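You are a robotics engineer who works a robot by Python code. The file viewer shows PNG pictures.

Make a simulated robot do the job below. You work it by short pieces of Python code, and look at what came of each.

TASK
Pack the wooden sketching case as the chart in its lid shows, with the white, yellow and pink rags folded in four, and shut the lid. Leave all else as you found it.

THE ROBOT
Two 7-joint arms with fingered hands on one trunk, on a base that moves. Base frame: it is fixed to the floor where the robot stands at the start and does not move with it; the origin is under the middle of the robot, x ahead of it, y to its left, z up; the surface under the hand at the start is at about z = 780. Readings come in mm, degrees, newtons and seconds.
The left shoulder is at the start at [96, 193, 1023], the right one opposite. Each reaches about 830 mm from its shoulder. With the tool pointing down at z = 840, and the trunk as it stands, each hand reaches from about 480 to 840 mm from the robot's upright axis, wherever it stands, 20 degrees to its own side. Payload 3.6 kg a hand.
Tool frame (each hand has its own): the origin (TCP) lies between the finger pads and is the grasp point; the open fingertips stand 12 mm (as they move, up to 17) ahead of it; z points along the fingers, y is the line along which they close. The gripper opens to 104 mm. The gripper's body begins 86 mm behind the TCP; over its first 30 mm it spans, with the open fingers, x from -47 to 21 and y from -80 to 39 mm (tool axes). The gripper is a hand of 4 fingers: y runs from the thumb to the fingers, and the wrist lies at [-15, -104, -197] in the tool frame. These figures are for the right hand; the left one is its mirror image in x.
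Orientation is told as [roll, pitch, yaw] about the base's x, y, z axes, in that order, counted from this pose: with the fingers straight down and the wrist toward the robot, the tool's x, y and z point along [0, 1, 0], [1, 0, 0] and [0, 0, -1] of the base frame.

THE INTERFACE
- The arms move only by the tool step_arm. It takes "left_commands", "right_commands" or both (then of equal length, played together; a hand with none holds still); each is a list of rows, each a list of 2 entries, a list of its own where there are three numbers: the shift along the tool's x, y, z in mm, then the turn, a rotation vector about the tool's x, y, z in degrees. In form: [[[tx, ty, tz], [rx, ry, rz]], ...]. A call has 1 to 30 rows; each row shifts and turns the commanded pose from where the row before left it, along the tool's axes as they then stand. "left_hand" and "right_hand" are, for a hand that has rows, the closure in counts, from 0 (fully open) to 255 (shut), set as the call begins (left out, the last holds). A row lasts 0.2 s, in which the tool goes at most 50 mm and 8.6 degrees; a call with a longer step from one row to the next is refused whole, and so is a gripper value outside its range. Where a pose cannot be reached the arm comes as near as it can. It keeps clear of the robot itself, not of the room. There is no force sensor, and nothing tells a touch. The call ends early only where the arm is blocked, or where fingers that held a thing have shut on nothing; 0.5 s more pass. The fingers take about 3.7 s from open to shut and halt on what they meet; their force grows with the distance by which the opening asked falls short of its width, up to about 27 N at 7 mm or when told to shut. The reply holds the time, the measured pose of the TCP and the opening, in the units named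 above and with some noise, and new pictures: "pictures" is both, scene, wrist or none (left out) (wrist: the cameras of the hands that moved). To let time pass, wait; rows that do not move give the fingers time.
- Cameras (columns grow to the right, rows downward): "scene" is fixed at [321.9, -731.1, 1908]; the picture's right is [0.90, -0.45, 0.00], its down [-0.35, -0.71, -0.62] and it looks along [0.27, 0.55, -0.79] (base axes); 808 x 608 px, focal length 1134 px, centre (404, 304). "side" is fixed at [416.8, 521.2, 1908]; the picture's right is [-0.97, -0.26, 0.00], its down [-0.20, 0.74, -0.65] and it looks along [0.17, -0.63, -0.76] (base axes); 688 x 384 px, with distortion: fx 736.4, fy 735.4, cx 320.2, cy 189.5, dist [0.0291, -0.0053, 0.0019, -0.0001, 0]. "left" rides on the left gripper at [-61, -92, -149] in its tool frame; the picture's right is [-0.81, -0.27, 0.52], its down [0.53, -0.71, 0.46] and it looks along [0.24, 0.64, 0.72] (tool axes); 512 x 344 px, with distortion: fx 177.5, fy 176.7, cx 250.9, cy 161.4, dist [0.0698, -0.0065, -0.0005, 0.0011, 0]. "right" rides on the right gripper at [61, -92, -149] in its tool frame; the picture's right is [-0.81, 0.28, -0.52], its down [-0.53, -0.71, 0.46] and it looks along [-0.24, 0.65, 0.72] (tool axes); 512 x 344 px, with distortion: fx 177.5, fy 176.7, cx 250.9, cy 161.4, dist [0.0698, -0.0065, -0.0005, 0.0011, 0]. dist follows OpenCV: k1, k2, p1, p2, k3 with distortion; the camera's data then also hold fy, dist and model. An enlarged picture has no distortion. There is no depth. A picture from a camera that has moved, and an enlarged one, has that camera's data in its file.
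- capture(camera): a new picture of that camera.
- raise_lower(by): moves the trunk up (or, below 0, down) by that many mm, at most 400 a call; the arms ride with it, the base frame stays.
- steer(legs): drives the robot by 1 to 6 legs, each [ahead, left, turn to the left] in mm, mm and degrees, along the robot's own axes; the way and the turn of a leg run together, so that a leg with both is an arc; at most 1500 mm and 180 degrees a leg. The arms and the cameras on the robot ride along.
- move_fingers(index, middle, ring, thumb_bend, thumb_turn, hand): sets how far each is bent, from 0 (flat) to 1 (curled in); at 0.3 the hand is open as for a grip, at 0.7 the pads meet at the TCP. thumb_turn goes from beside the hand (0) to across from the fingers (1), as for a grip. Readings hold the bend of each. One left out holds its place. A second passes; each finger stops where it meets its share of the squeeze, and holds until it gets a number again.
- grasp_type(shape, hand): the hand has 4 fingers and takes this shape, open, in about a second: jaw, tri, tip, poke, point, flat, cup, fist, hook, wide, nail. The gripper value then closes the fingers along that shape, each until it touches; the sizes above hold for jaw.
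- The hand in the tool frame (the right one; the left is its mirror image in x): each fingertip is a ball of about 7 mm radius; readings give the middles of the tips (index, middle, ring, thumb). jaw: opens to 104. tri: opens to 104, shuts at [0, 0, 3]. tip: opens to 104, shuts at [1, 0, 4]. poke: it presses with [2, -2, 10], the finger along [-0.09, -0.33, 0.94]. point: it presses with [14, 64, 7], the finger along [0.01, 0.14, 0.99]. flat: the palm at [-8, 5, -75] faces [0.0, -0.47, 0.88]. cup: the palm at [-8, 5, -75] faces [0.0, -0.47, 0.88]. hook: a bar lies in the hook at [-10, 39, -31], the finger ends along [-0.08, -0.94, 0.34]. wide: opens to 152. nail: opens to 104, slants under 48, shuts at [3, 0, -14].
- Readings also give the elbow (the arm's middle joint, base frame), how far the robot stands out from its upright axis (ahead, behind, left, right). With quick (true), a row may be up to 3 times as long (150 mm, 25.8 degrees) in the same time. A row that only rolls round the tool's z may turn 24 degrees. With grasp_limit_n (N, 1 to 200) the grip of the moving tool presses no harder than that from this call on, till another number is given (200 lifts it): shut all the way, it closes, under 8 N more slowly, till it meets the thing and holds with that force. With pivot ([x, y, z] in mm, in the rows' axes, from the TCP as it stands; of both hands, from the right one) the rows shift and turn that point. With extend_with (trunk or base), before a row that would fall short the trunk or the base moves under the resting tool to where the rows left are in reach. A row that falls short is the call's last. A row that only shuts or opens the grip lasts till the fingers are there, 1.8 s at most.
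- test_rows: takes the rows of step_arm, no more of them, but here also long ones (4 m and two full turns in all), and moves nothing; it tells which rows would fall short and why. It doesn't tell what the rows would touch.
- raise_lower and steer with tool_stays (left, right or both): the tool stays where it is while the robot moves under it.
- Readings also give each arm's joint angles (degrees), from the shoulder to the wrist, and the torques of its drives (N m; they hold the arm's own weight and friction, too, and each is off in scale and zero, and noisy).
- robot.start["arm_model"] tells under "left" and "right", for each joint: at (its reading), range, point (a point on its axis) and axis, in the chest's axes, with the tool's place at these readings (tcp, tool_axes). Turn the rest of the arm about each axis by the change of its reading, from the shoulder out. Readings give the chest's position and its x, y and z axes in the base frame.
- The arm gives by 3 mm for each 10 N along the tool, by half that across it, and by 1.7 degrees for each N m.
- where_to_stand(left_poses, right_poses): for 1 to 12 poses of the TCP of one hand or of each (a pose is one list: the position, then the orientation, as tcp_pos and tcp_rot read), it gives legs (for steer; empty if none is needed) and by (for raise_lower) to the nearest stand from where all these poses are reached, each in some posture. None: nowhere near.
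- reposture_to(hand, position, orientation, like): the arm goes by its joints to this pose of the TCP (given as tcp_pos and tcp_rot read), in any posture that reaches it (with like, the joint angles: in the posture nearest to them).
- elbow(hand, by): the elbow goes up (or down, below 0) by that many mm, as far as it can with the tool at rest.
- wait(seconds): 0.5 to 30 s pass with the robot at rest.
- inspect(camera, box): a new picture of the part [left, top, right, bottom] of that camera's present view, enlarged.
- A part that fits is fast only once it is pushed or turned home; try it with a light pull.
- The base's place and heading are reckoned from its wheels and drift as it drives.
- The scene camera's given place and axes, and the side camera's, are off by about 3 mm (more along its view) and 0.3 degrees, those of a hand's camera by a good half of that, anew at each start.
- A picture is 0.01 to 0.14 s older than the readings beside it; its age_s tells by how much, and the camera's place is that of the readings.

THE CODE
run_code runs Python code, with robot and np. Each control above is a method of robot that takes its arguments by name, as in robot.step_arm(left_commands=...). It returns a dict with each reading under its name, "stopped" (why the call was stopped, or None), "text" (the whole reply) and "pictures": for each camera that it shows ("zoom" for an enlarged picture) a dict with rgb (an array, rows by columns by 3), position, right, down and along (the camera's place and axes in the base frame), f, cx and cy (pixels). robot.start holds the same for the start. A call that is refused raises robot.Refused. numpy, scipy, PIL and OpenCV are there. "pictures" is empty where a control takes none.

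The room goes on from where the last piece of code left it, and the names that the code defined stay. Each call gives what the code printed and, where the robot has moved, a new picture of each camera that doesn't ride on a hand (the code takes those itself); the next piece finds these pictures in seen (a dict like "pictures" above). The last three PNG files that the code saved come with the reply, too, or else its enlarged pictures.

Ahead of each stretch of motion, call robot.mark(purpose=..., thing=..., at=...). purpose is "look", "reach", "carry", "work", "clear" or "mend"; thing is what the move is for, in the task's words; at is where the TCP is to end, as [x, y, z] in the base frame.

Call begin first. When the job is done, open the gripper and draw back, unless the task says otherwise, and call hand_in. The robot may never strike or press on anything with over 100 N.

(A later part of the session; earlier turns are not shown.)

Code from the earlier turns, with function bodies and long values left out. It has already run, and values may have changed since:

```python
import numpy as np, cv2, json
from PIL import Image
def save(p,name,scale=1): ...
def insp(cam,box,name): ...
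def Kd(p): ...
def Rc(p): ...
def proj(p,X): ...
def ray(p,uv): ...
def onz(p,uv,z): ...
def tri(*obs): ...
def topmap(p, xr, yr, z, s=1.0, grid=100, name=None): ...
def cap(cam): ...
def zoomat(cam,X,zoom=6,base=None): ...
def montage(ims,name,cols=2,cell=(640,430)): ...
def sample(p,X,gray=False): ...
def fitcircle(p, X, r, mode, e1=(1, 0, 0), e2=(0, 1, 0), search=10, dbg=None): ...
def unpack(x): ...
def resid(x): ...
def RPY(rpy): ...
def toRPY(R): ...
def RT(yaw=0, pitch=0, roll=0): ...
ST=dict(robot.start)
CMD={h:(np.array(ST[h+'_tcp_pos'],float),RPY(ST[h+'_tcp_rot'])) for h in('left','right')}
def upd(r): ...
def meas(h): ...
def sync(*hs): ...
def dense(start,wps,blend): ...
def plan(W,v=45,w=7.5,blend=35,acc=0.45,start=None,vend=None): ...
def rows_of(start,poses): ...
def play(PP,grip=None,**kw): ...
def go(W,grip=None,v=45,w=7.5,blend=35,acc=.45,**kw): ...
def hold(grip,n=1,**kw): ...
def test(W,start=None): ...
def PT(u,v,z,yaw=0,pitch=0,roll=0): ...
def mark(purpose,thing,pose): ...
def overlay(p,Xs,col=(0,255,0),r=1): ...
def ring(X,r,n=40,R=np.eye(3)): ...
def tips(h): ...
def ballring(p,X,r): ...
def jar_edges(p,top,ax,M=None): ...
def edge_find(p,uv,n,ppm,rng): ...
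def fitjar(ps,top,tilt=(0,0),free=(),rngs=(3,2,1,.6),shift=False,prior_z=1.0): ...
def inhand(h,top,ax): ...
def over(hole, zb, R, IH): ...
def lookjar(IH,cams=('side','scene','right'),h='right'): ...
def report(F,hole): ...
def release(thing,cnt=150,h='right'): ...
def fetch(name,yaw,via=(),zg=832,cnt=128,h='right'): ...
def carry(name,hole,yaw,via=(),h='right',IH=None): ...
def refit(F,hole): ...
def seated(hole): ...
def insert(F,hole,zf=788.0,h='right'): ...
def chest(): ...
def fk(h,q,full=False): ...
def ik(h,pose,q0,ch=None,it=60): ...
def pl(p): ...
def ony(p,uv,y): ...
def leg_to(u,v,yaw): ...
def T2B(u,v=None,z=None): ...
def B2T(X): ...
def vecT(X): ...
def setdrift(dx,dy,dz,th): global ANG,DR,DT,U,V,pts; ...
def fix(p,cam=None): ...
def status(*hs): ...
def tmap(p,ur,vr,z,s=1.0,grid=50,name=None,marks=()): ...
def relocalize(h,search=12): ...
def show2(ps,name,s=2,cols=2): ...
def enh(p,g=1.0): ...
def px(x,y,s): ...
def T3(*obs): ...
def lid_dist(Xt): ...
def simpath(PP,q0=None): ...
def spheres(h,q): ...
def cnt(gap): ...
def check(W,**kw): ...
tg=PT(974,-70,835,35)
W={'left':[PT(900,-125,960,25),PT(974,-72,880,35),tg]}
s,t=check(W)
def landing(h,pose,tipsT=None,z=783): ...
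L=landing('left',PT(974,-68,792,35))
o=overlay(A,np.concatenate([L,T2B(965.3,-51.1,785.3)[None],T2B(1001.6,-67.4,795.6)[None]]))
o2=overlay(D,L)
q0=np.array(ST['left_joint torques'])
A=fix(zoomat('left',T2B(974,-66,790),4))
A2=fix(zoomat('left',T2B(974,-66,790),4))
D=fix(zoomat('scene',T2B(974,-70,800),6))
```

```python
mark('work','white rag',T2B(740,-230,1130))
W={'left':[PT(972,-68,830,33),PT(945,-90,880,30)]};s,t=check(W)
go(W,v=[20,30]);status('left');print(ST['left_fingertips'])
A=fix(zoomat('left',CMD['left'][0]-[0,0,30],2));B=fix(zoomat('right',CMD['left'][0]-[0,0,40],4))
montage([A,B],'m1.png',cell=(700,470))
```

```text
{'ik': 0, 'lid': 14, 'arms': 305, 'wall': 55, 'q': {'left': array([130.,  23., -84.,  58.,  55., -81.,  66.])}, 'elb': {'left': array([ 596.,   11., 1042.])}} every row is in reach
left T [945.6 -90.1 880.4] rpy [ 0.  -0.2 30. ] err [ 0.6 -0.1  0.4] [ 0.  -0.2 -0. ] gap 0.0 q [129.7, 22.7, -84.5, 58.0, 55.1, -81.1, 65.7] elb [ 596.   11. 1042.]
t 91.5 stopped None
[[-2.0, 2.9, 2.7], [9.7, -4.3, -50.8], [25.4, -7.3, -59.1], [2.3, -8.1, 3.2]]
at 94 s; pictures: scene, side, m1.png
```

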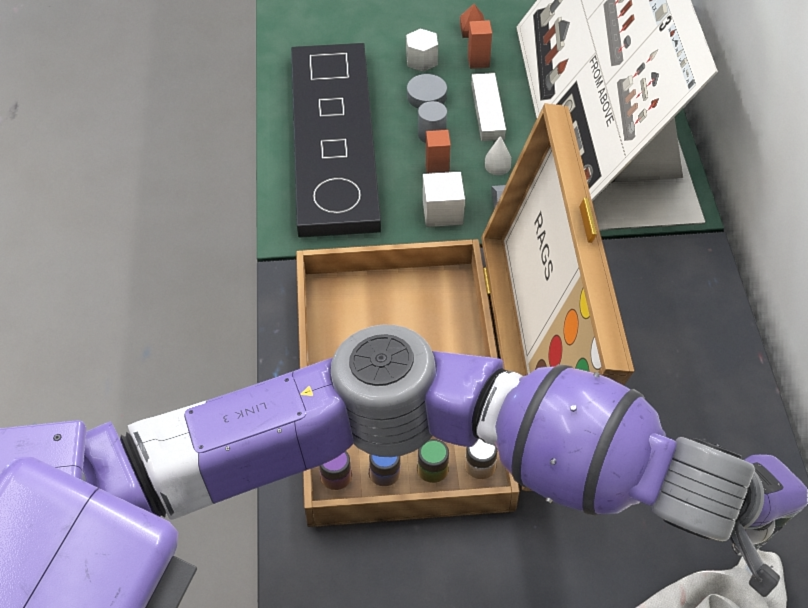

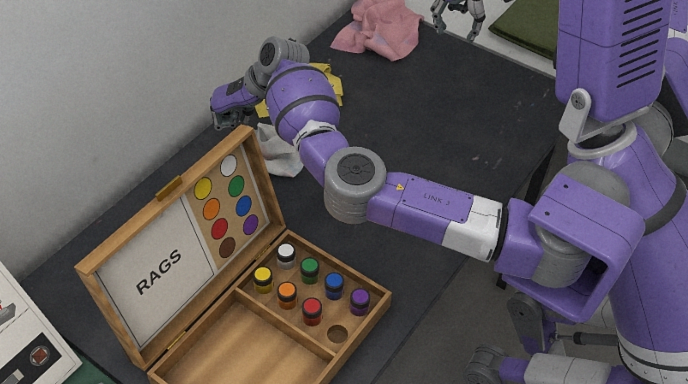

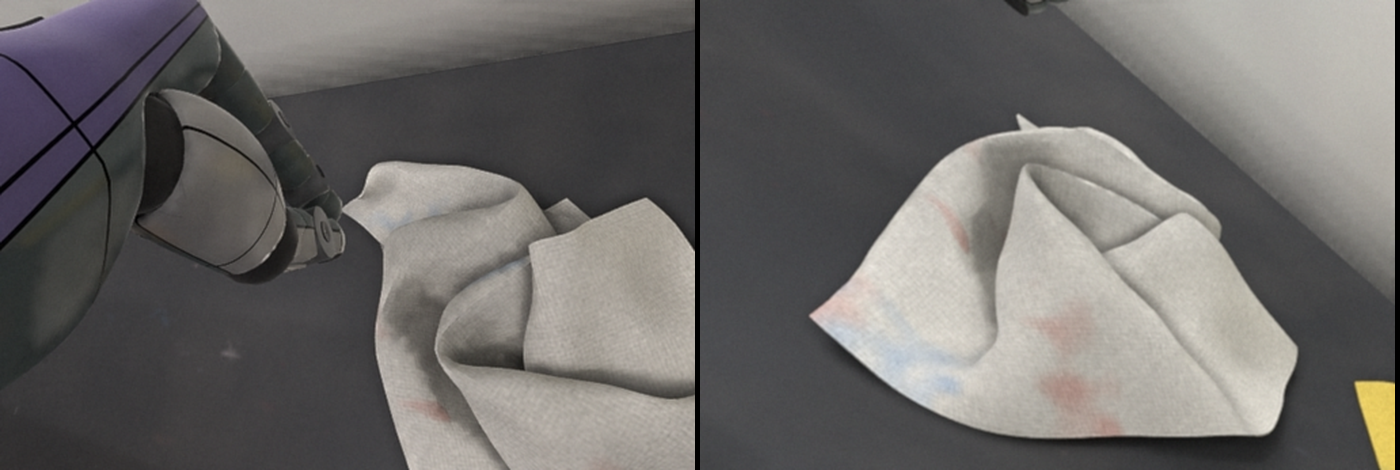

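```python
A=fix(zoomat('left',T2B(975,-120,795),3));B=fix(zoomat('right',T2B(975,-90,800),6));D=fix(zoomat('scene',T2B(974,-70,800),6));A3=fix(zoomat('left',CMD['left'][0],6))
save(A,'m1.png',2);save(B,'m2.png',2);montage([D,enh(A3)],'m3.png',cell=(808,608))
```

```text
at 99 s; pictures: m1.png, m2.png, m3.png
```

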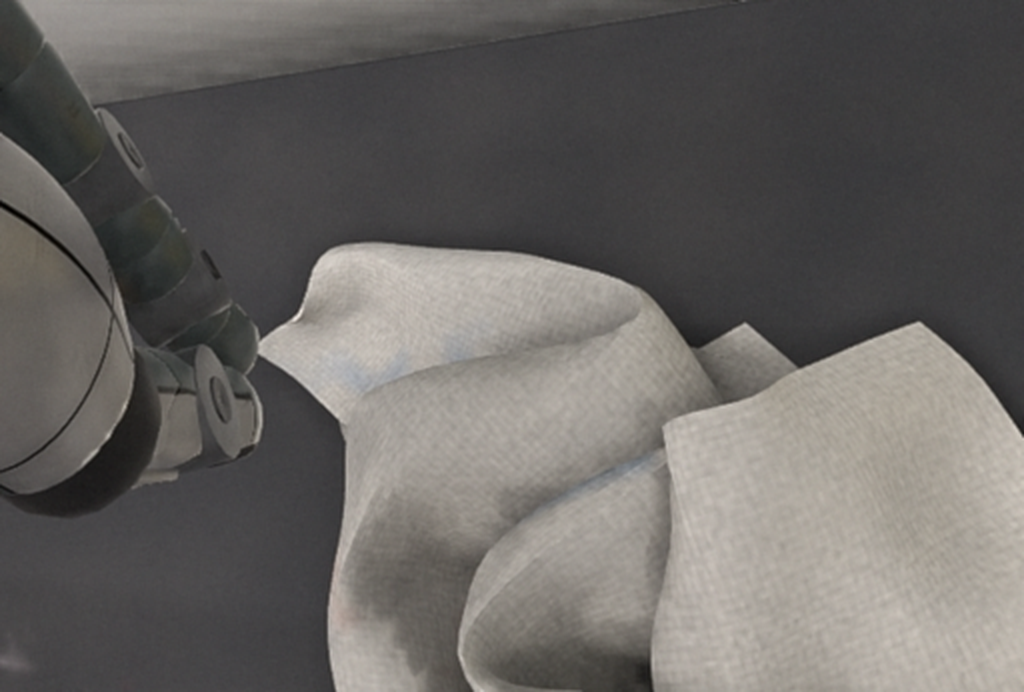

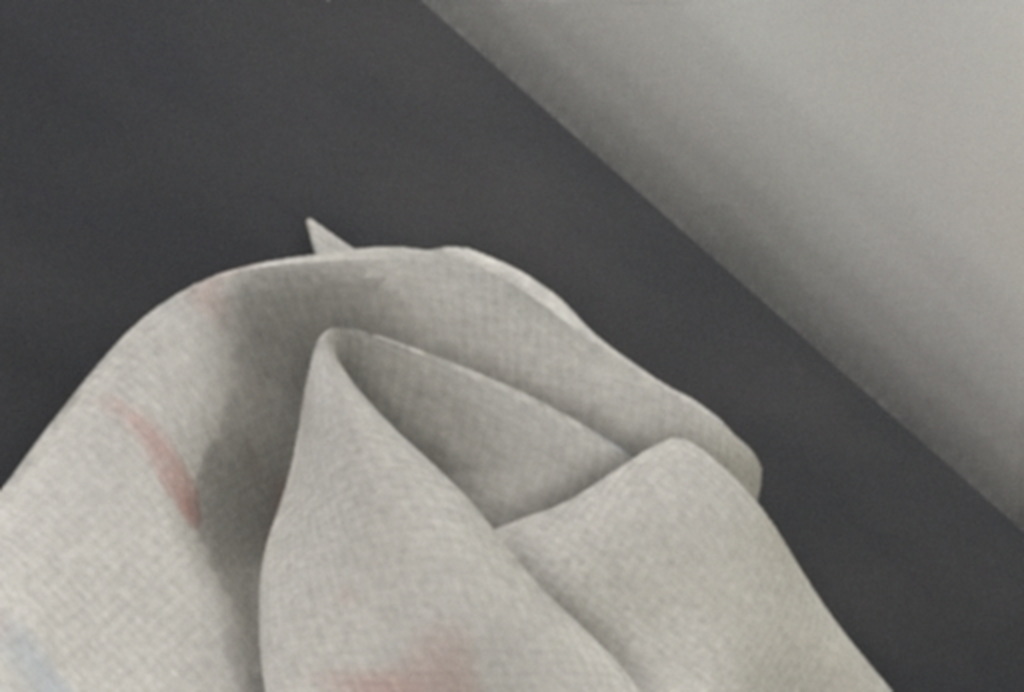

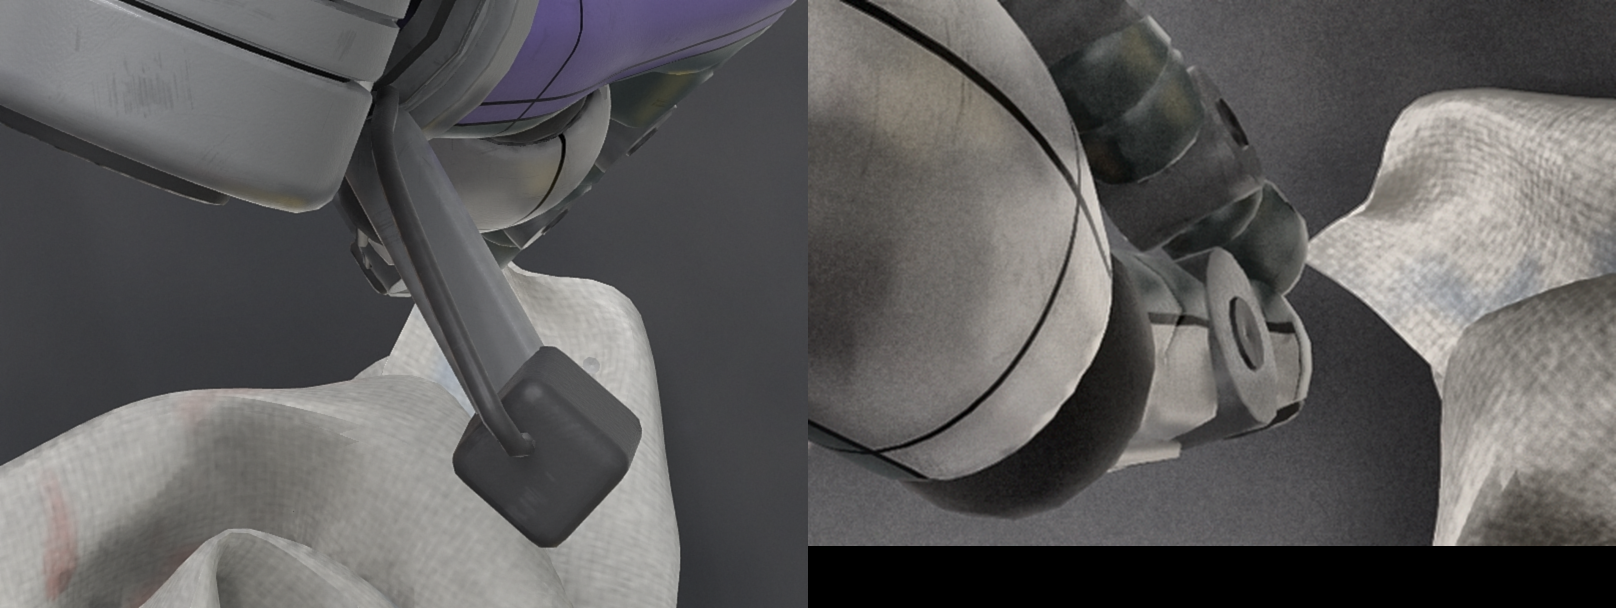

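```python
T3((A,px(257,350,2)),(B,px(308,218,2)))
for uv in[(745,322),(918,322),(340,425),(302,318)]: print(uv,[B2T(onz(A,px(*uv,2),z)).round().tolist() for z in(784,800)])
T3((A,px(350,243,2)),(D,(620,290)))
T3((A,px(302,318,2)),(D,(520,272)))
A4=fix(zoomat('left',T2B(940,-170,795),2.2));save(enh(A4),'m1.png',2)
for i in range(3):
    r=robot.capture(camera='left');print(r.get('left_fingertips'),r.get('time_s'))
```

```text
[975.8 -48.4 792.7] [0.7, 0.7]
(745, 322) [[984.0, -162.0, 784.0], [978.0, -163.0, 800.0]]
(918, 322) [[983.0, -192.0, 784.0], [978.0, -192.0, 800.0]]
(340, 425) [[959.0, -71.0, 784.0], [955.0, -78.0, 800.0]]
(302, 318) [[988.0, -56.0, 784.0], [982.0, -65.0, 800.0]]
[1008.   -63.5  782.3] [3.8, 3.8]
[989.2 -54.9 781.7] [0.5, 0.5]
None None
None None
None None
at 103 s; pictures: m1.png
```

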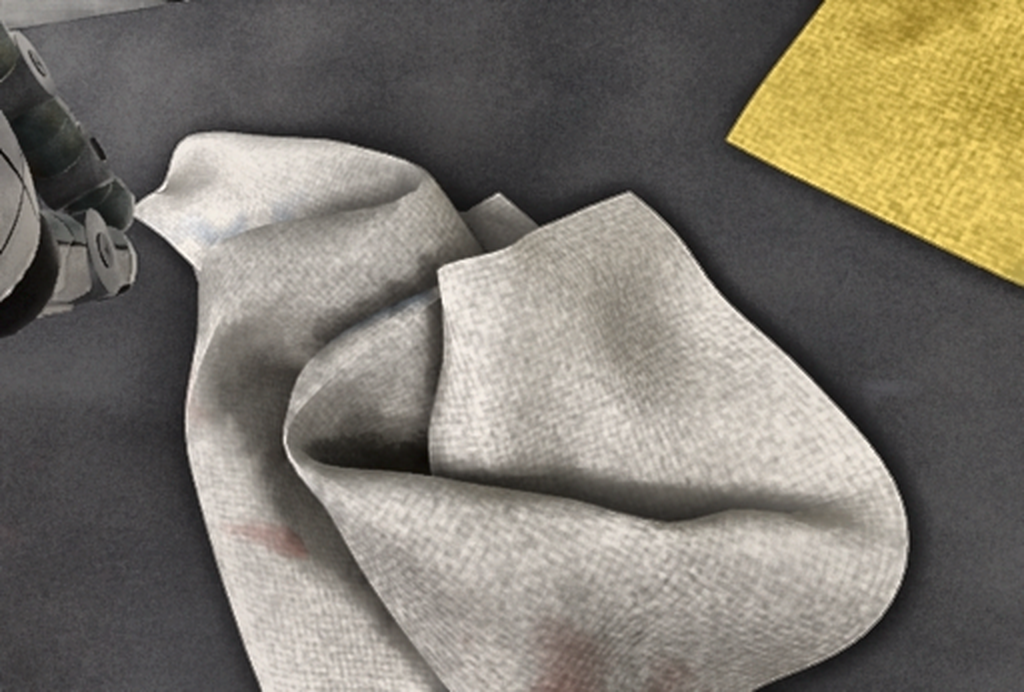

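```python
N=np.array([827.5,-118.5]);yaw=-20;dg=np.array([np.cos(np.radians(yaw)),np.sin(np.radians(yaw))])
c=N+dg*17
mark('mend','white rag',T2B(c[0],c[1],793))
W={'left':[PT(870,-135,885,0),PT(c[0],c[1],850,yaw),PT(c[0],c[1],815,yaw)]};s,t=check(W);assert s['lid']>12 and t.startswith('every')
upd(robot.grasp_type(shape='tri',hand='left'))
go(W,{'left':cnt(44)},v=[30,25,15]);status('left');print(ST['left_fingertips'])
A=fix(zoomat('left',T2B(c[0],c[1],790),3));B=fix(zoomat('right',T2B(c[0],c[1],795),6))
L=landing('left',PT(c[0],c[1],793,yaw))
montage([overlay(A,L),overlay(B,L)],'m1.png',cell=(700,470))
```

```text
{'ik': 0, 'lid': 27, 'arms': 260, 'wall': 87, 'q': {'left': array([120.,  45., -82.,  94.,  67., -61.,  32.])}, 'elb': {'left': array([536., 120., 999.])}} every row is in reach
left T [ 843.6 -125.1  815. ] rpy [  0.1  -0.1 -20. ] err [ 0.2 -0.8  0. ] [ 0.  -0.1 -0. ] gap 44.1 q [120.4, 45.3, -83.0, 94.0, 66.6, -60.6, 32.7] elb [ 536.  120. 1000.]
t 107.7 stopped None
[[-8.8, 29.5, 3.6], [8.9, 29.1, 3.9], [24.6, -7.3, -54.5], [-0.2, -29.4, 3.6]]
[[ 868.2 -142.7  789.4]
 [ 815.8 -114.4  789.4]]
at 108 s; pictures: scene, side, m1.png
```

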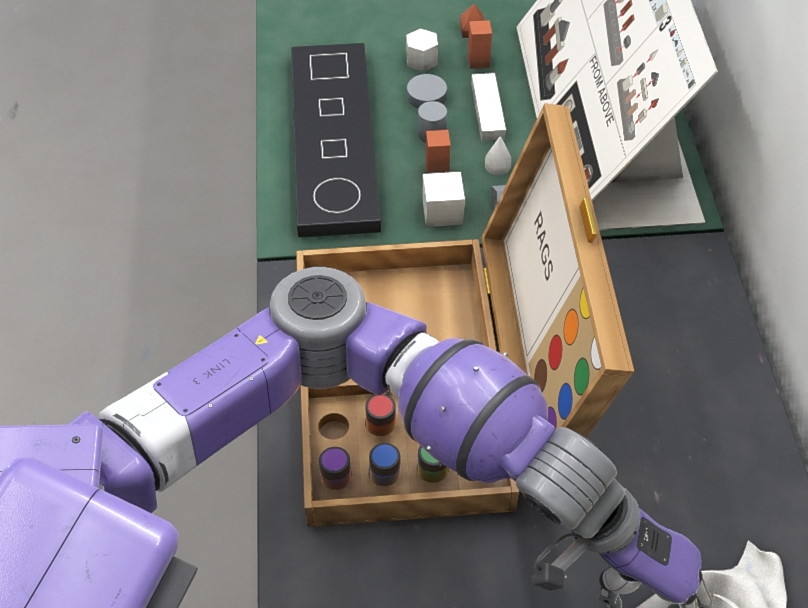

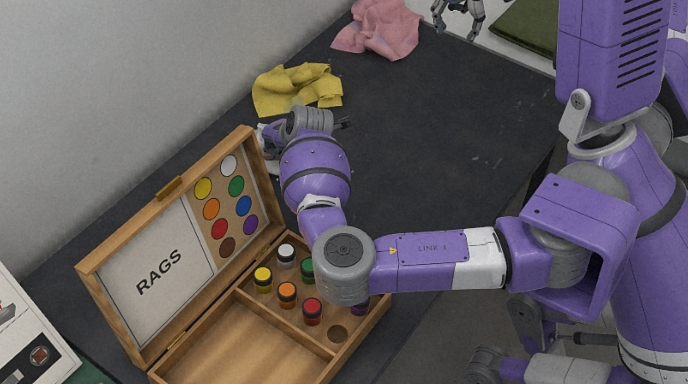

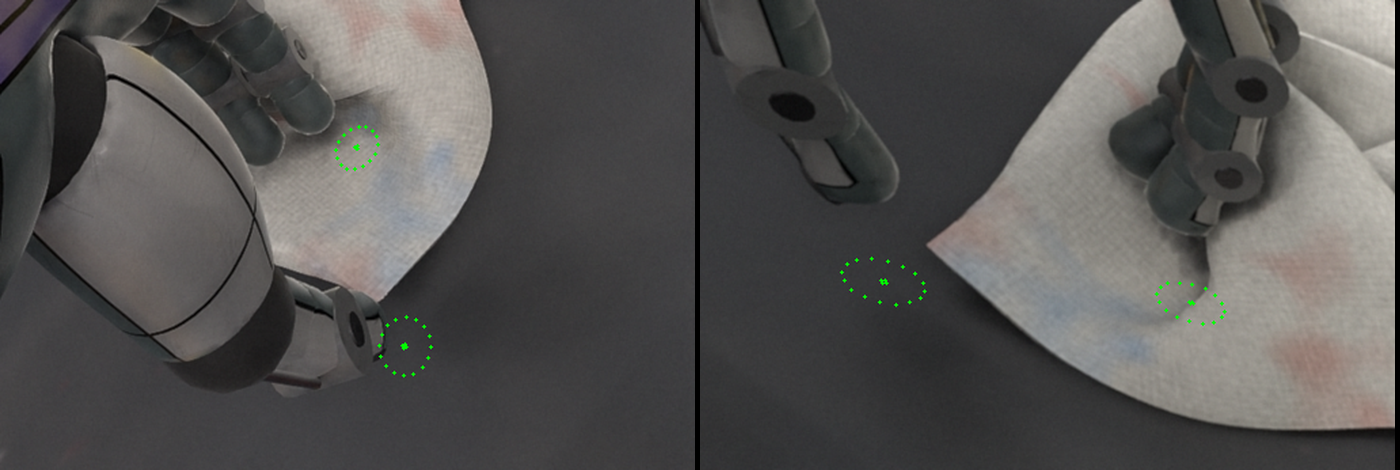

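```python
c=N+dg*14
go({'left':[PT(c[0],c[1],793.5,yaw)]},v=10);status('left')
B0=fix(zoomat('right',T2B(c[0],c[1],795),6))
hold({'left':255},grasp_limit_n=200);status('left');print(ST['left_fingertips'])
A=fix(zoomat('left',T2B(c[0],c[1],790),3));B=fix(zoomat('right',T2B(c[0],c[1],795),6))
montage([B0,A,B],'m1.png',cell=(700,470))
```

```text
left T [ 841.2 -124.3  794.2] rpy [  0.1  -0.2 -20. ] err [ 0.5 -1.   0.7] [-0.1 -0.2 -0. ] gap 44.1 q [118.0, 45.7, -83.5, 94.5, 64.3, -58.6, 33.6] elb [535. 121. 990.]
t 109.1 stopped None
left T [ 841.  -124.4  794.5] rpy [  0.1  -0.1 -20. ] err [ 0.3 -1.1  1. ] [ 0.  -0.1 -0. ] gap 0.0 q [118.1, 45.6, -83.5, 94.5, 64.4, -58.8, 33.6] elb [535. 121. 990.]
t 111.8 stopped None
[[-9.9, 2.6, 3.9], [9.0, 2.7, 3.3], [24.3, -7.1, -60.0], [0.1, -9.1, 4.5]]
at 112 s; pictures: scene, side, m1.png
```

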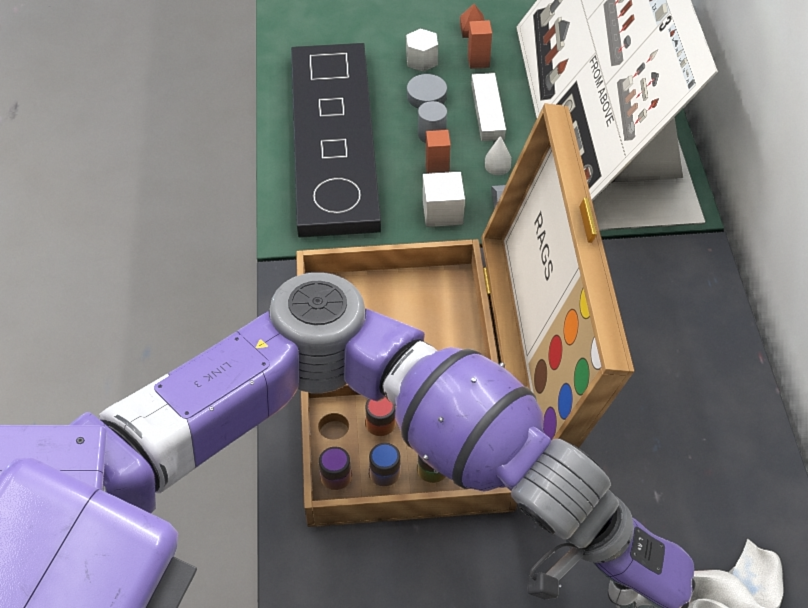

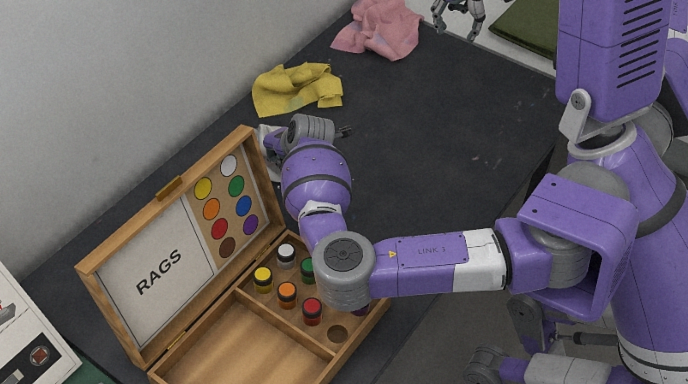

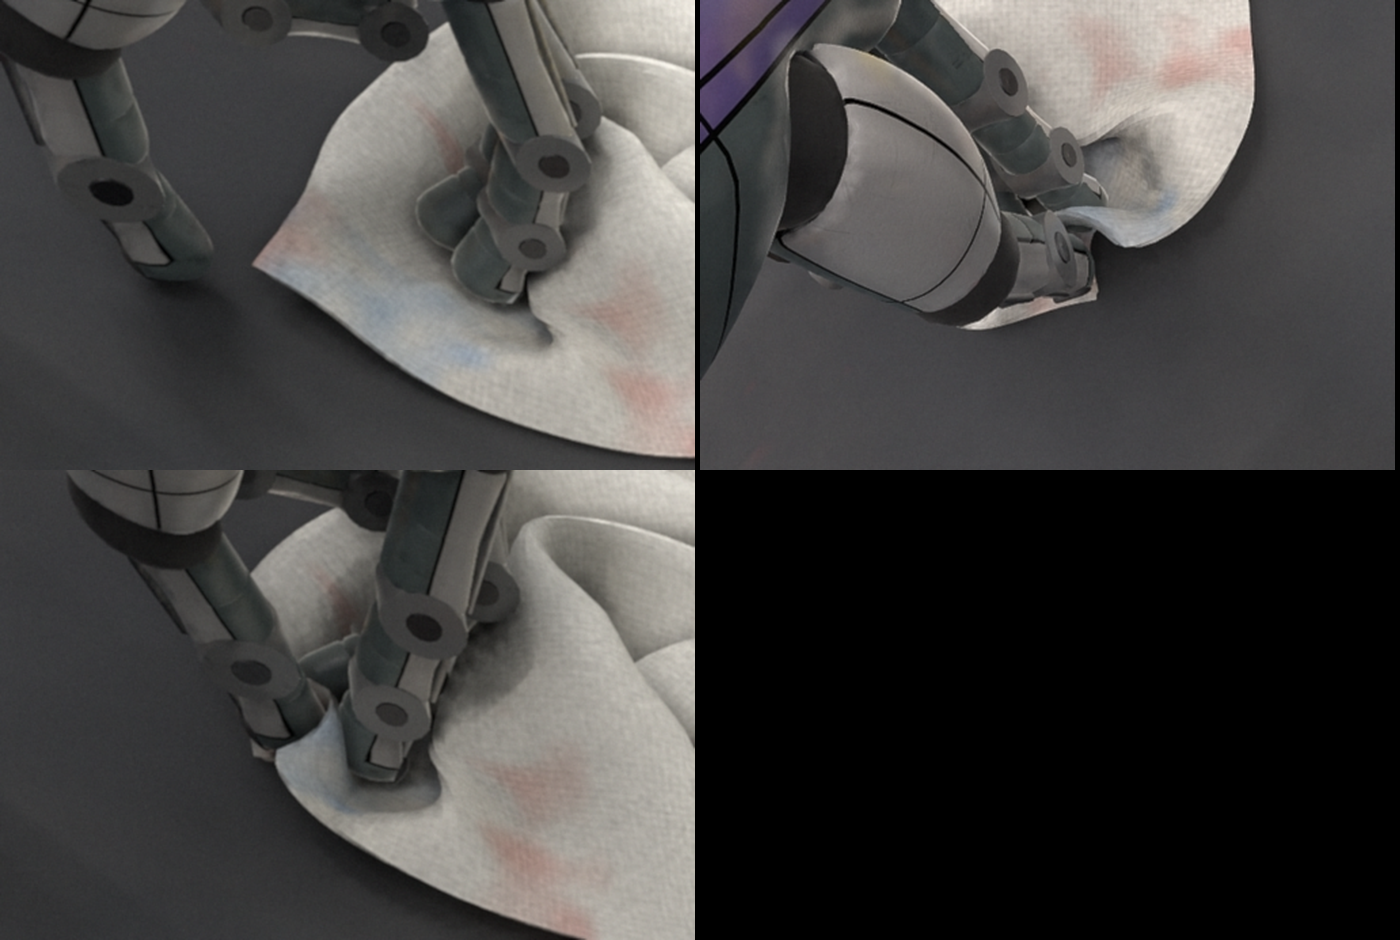

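```python
mark('work','white rag',T2B(770,-200,1110))
W={'left':[PT(840,-127,860,yaw),PT(810,-160,1000,-15),PT(770,-200,1110,-10,-10)]};s,t=check(W);assert s['lid']>12 and t.startswith('every')
go(W,v=[25,40,40]);status('left');print(ST['left_fingertips'])
def views(X,zl=2,zr=2.5,zs=3.5,name='m1.png',cams=('left','right','side')):
    out={c:fix(zoomat(c,X,{'left':zl,'right':zr,'side':zs,'scene':zs}[c])) for c in cams}
    montage([out[c] for c in cams],name,cell=(700,470));return out
Vw=views(CMD['left'][0]-[0,0,130],1.8,1.8,3)
```

```text
{'ik': 0, 'lid': 35, 'arms': 191, 'wall': 176, 'q': {'left': array([151.,  35., -72.,  98.,  76., -91.,  53.])}, 'elb': {'left': array([ 542.,   72., 1144.])}} every row is in reach
left T [ 769.8 -200.6 1109.7] rpy [  0.1  -9.8 -10. ] err [-0.2 -0.6 -0.3] [ 0.2  0.1 -0. ] gap 0.0 q [151.1, 34.4, -71.9, 98.3, 76.6, -91.2, 53.1] elb [ 543.   72. 1144.]
t 114.8 stopped None
[[-10.1, 2.2, 3.4], [8.6, 2.5, 4.4], [25.0, -4.3, -65.6], [0.4, -7.9, 3.9]]
at 118 s; pictures: scene, side, m1.png
```

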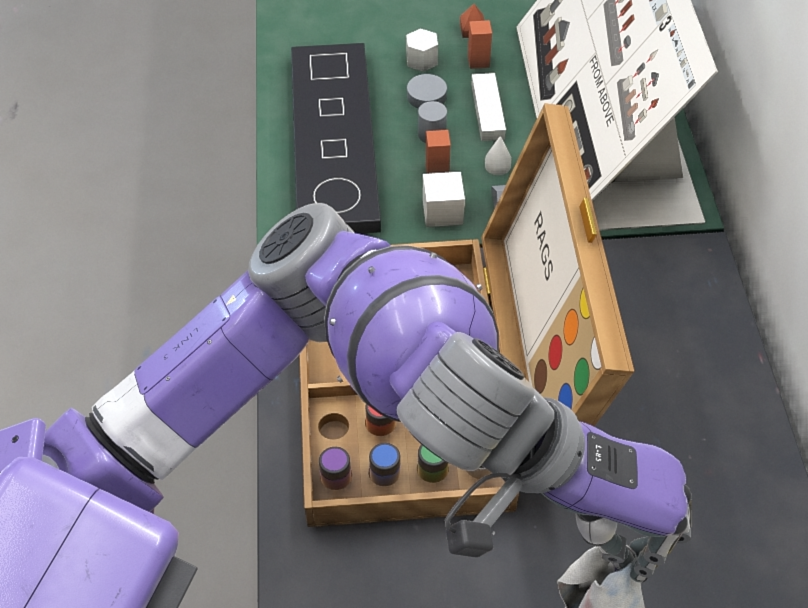

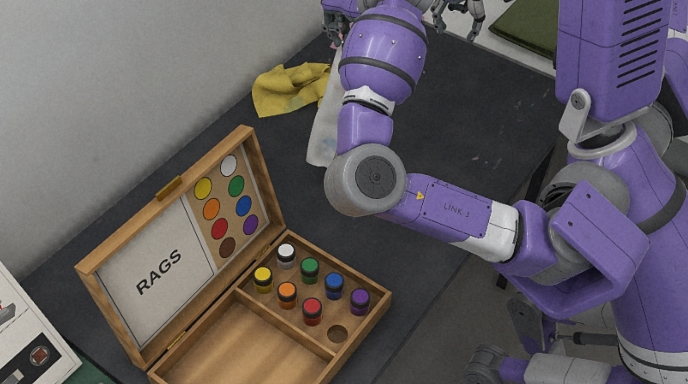

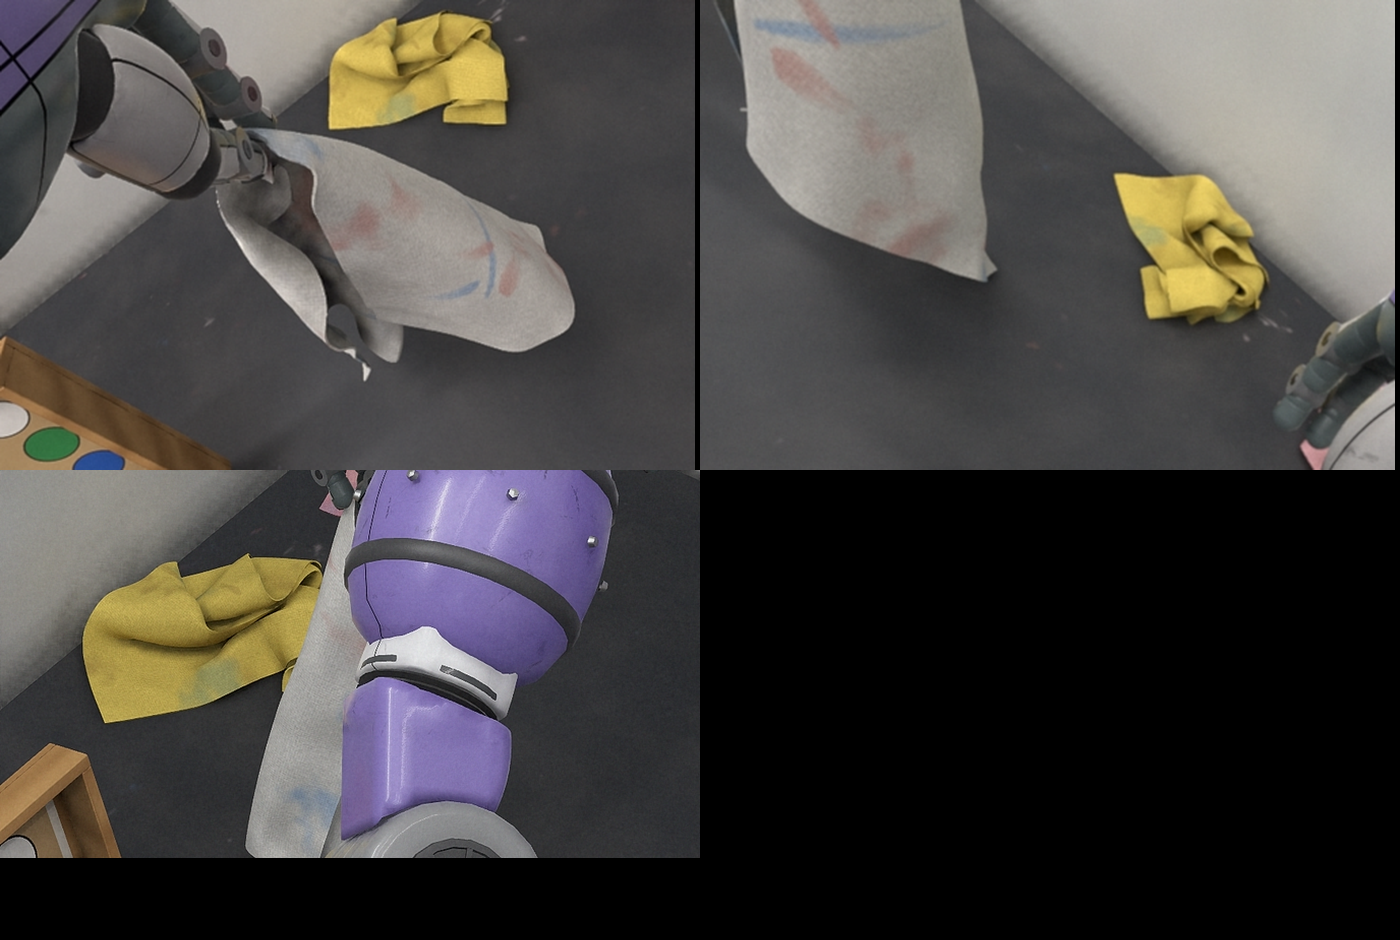

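```python
A=fix(zoomat('left',CMD['left'][0]-[0,0,110],2.6));B=fix(cap('right'));
B2=fix(zoomat('right',T2B(770,-200,900),1.5));C=fix(zoomat('side',T2B(770,-200,900),3));D=fix(zoomat('scene',T2B(770,-200,1100),5))
save(enh(A),'m1.png',2.4);save(B,'m2.png',2.4);montage([C,D],'m3.png',cell=(700,520))
```

```text
at 119 s; pictures: m1.png, m2.png, m3.png
```

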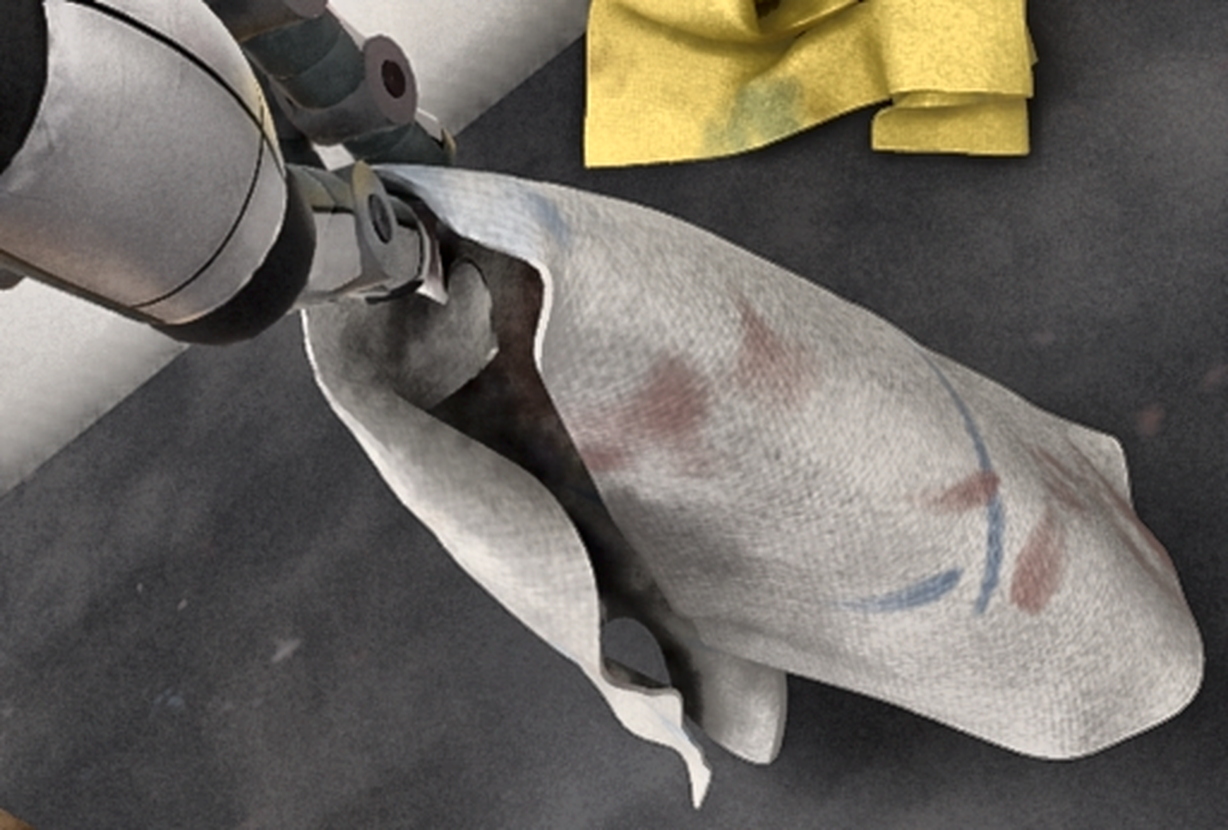

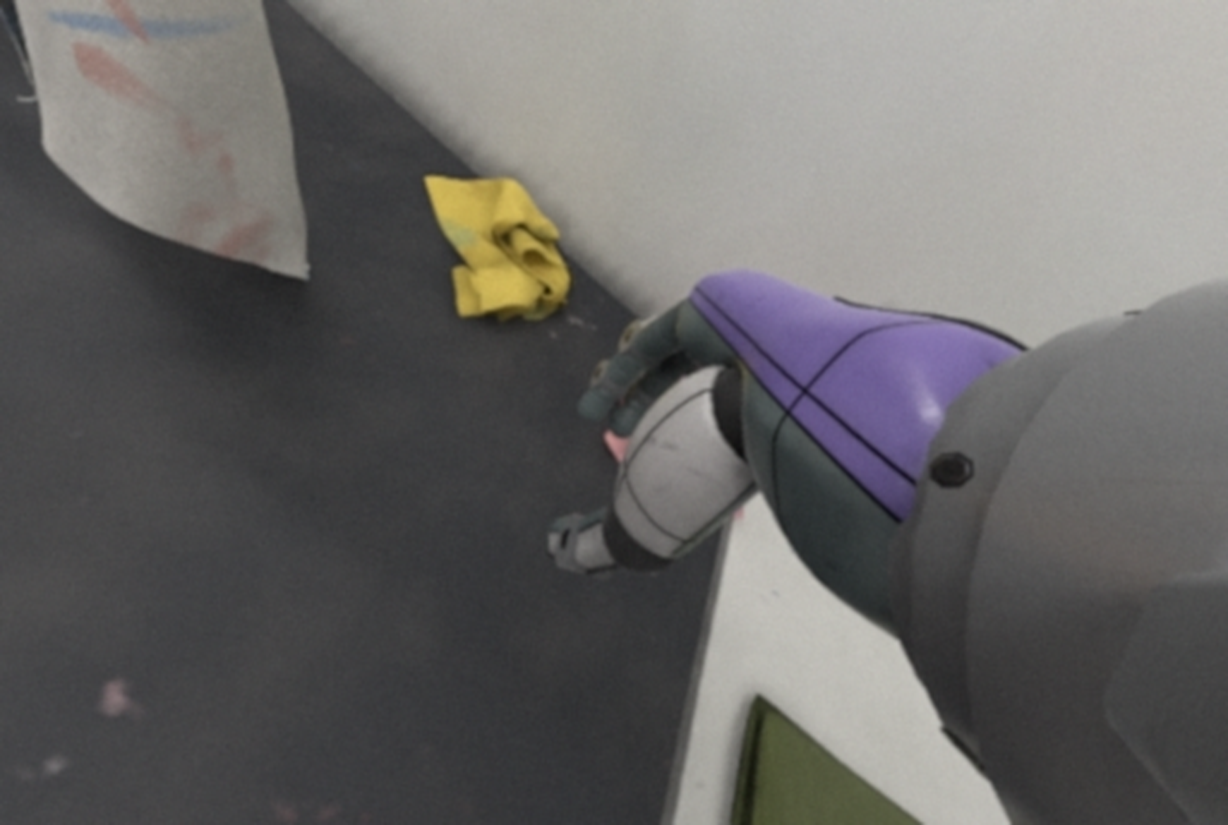

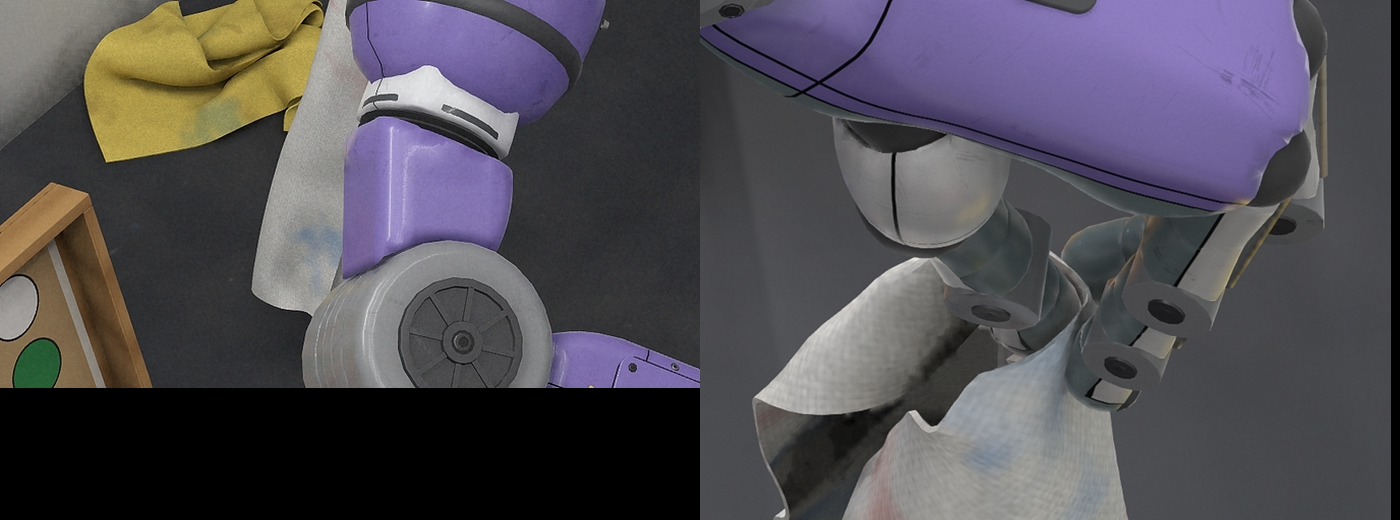

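```python
def epi(p,uv,q,zr=(782,1110),n=12):
    zs=np.linspace(*zr,n);X=np.array([onz(p,uv,z) for z in zs]);return X,proj(q,X)
def draw_epi(p,uvs,q,name,s=2.4,zr=(780,1120),step=20):
    im=Image.fromarray(np.asarray(q['rgb']).astype(np.uint8));im=np.array(im.resize((int(im.width*s),int(im.height*s)),Image.LANCZOS))
    cols=[(0,255,0),(255,0,255),(0,255,255),(255,128,0),(255,0,0),(80,80,255)]
    for i,uv in enumerate(uvs):
        for z in np.arange(zr[0],zr[1],step):
            w=(proj(q,onz(p,uv,z))+.5)*s-.5
            if abs(w).max()<5000:
                cv2.circle(im,(int(w[0]),int(w[1])),2,cols[i%6],-1)
                if z%60==0: cv2.putText(im,str(int(z)),(int(w[0])+4,int(w[1])-3),0,.4,cols[i%6],1)
    Image.fromarray(im).save(name)
A=fix(zoomat('left',CMD['left'][0]-[0,0,110],2.4));B=fix(zoomat('right',T2B(770,-200,880),2.6))
save(enh(B),'m1.png',2.4)
Bf=fix(cap('right'))
draw_epi(Bf,[px(305,277,2.4),px(45,150,2.4),px(17,100,2.4)],enh(A),'m2.png')
print(proj(A,A['position']-[0,0,300])*2.4)
```

```text
[1327.75523009 1006.47866919]
at 119 s; pictures: m1.png, m2.png
```

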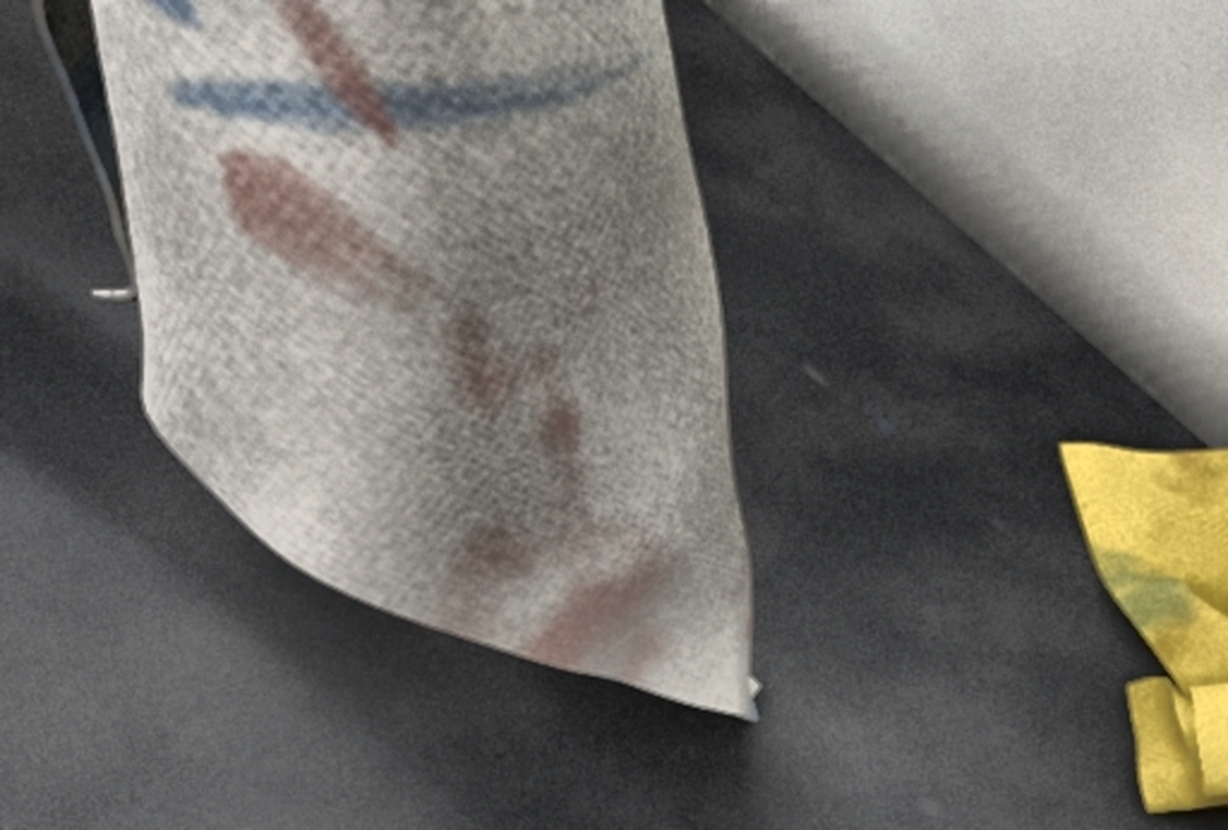

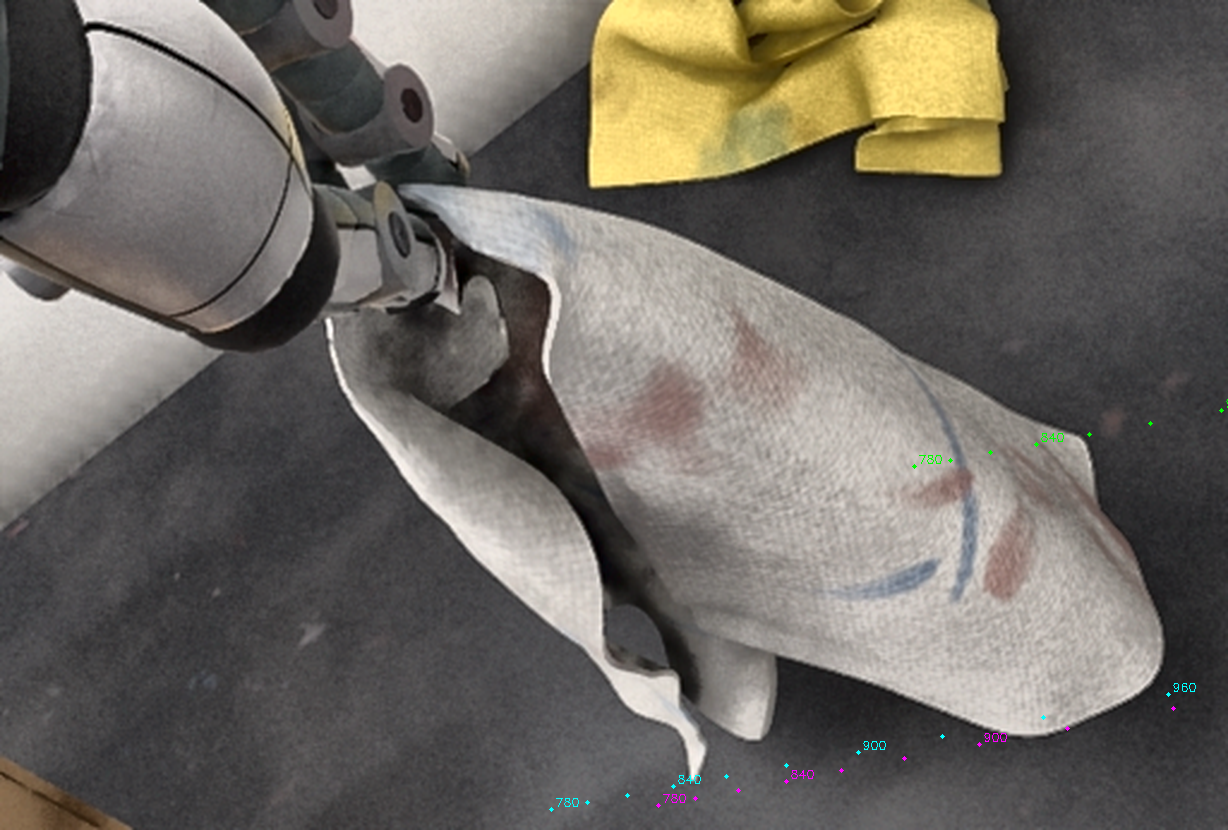

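```python
def curve3(p,uvs,q,poly,s=2.4):
    poly=np.array([px(*a,s) for a in poly]);d=np.r_[0,np.cumsum(np.linalg.norm(np.diff(poly,axis=0),axis=1))];t=np.linspace(0,d[-1],400)
    pl_=np.stack([np.interp(t,d,poly[:,0]),np.interp(t,d,poly[:,1])],1);out=[]
    for uv in uvs:
        zs=np.arange(780,1200,.5);o,v=ray(p,px(*uv,s));X=o+v*((zs-o[2])/v[2])[:,None];w=proj(q,X)
        D=np.linalg.norm(w[:,None]-pl_[None],axis=2);i,j=np.unravel_index(D.argmin(),D.shape);out.append(X[i]);print(uv,B2T(X[i]).round(1),round(D.min(),1))
    return np.array(out)
e_up=curve3(B,[(145,408),(141,330),(125,200),(97,10)],A,[(1050,735),(1020,736),(970,720),(880,684),(775,650),(700,620),(640,545),(590,455),(548,375)])
e_sd=curve3(B,[(200,480),(280,558),(400,618),(530,660),(640,690),(745,715)],A,[(1050,735),(1100,715),(1150,685),(1163,655),(1150,600),(1125,545),(1097,500),(1088,440)])
# same again, read from the left camera
curve3(A,[(1040,735),(1100,715),(1155,680),(1163,640),(1088,440)],B,[(97,10),(125,200),(141,330),(145,408),(200,480),(280,558),(400,618),(530,660),(640,690),(745,715)]);
```

```text
(145, 408) [ 702.2 -223.6  911.1] 0.3
(141, 330) [ 710.  -215.3  917.6] 0.2
(125, 200) [ 719.2 -206.4  932.6] 0.3
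(97, 10) [ 732.5 -191.7  951.1] 0.3
(200, 480) [ 697.7 -239.4  911.1] 0.1
(280, 558) [ 698.2 -251.7  904.1] 0.2
(400, 618) [ 706.5 -264.2  896.1] 0.2
(530, 660) [ 722.8 -272.5  882.1] 0.2
(640, 690) [ 741.5 -278.8  866.1] 0.1
(745, 715) [ 758.2 -290.9  857.6] 1.3
(1040, 735) [ 699.7 -227.4  914.6] 1.9
(1100, 715) [ 697.5 -240.8  911.1] 0.1
(1155, 680) [ 690.7 -253.1  953.1] 0.4
(1163, 640) [ 704.1 -263.4  899.6] 0.1
(1088, 440) [ 757.3 -290.4  858.1] 0.2
at 119 s; pictures: none, as the robot has not moved
```

```python
A=fix(zoomat('left',T2B(745,-150,870),6));B=fix(zoomat('right',T2B(745,-150,870),6));C=fix(zoomat('side',T2B(780,-170,830),6));B3=fix(zoomat('right',T2B(757,-290,858),6))
A5=fix(zoomat('left',T2B(757,-290,858),6));A6=fix(zoomat('left',CMD['left'][0]-[0,0,30],6))
montage([enh(A),enh(B),enh(C),enh(B3),enh(A5),enh(A6)],'m1.png',cell=(700,470))
```

```text
at 119 s; pictures: m1.png
```

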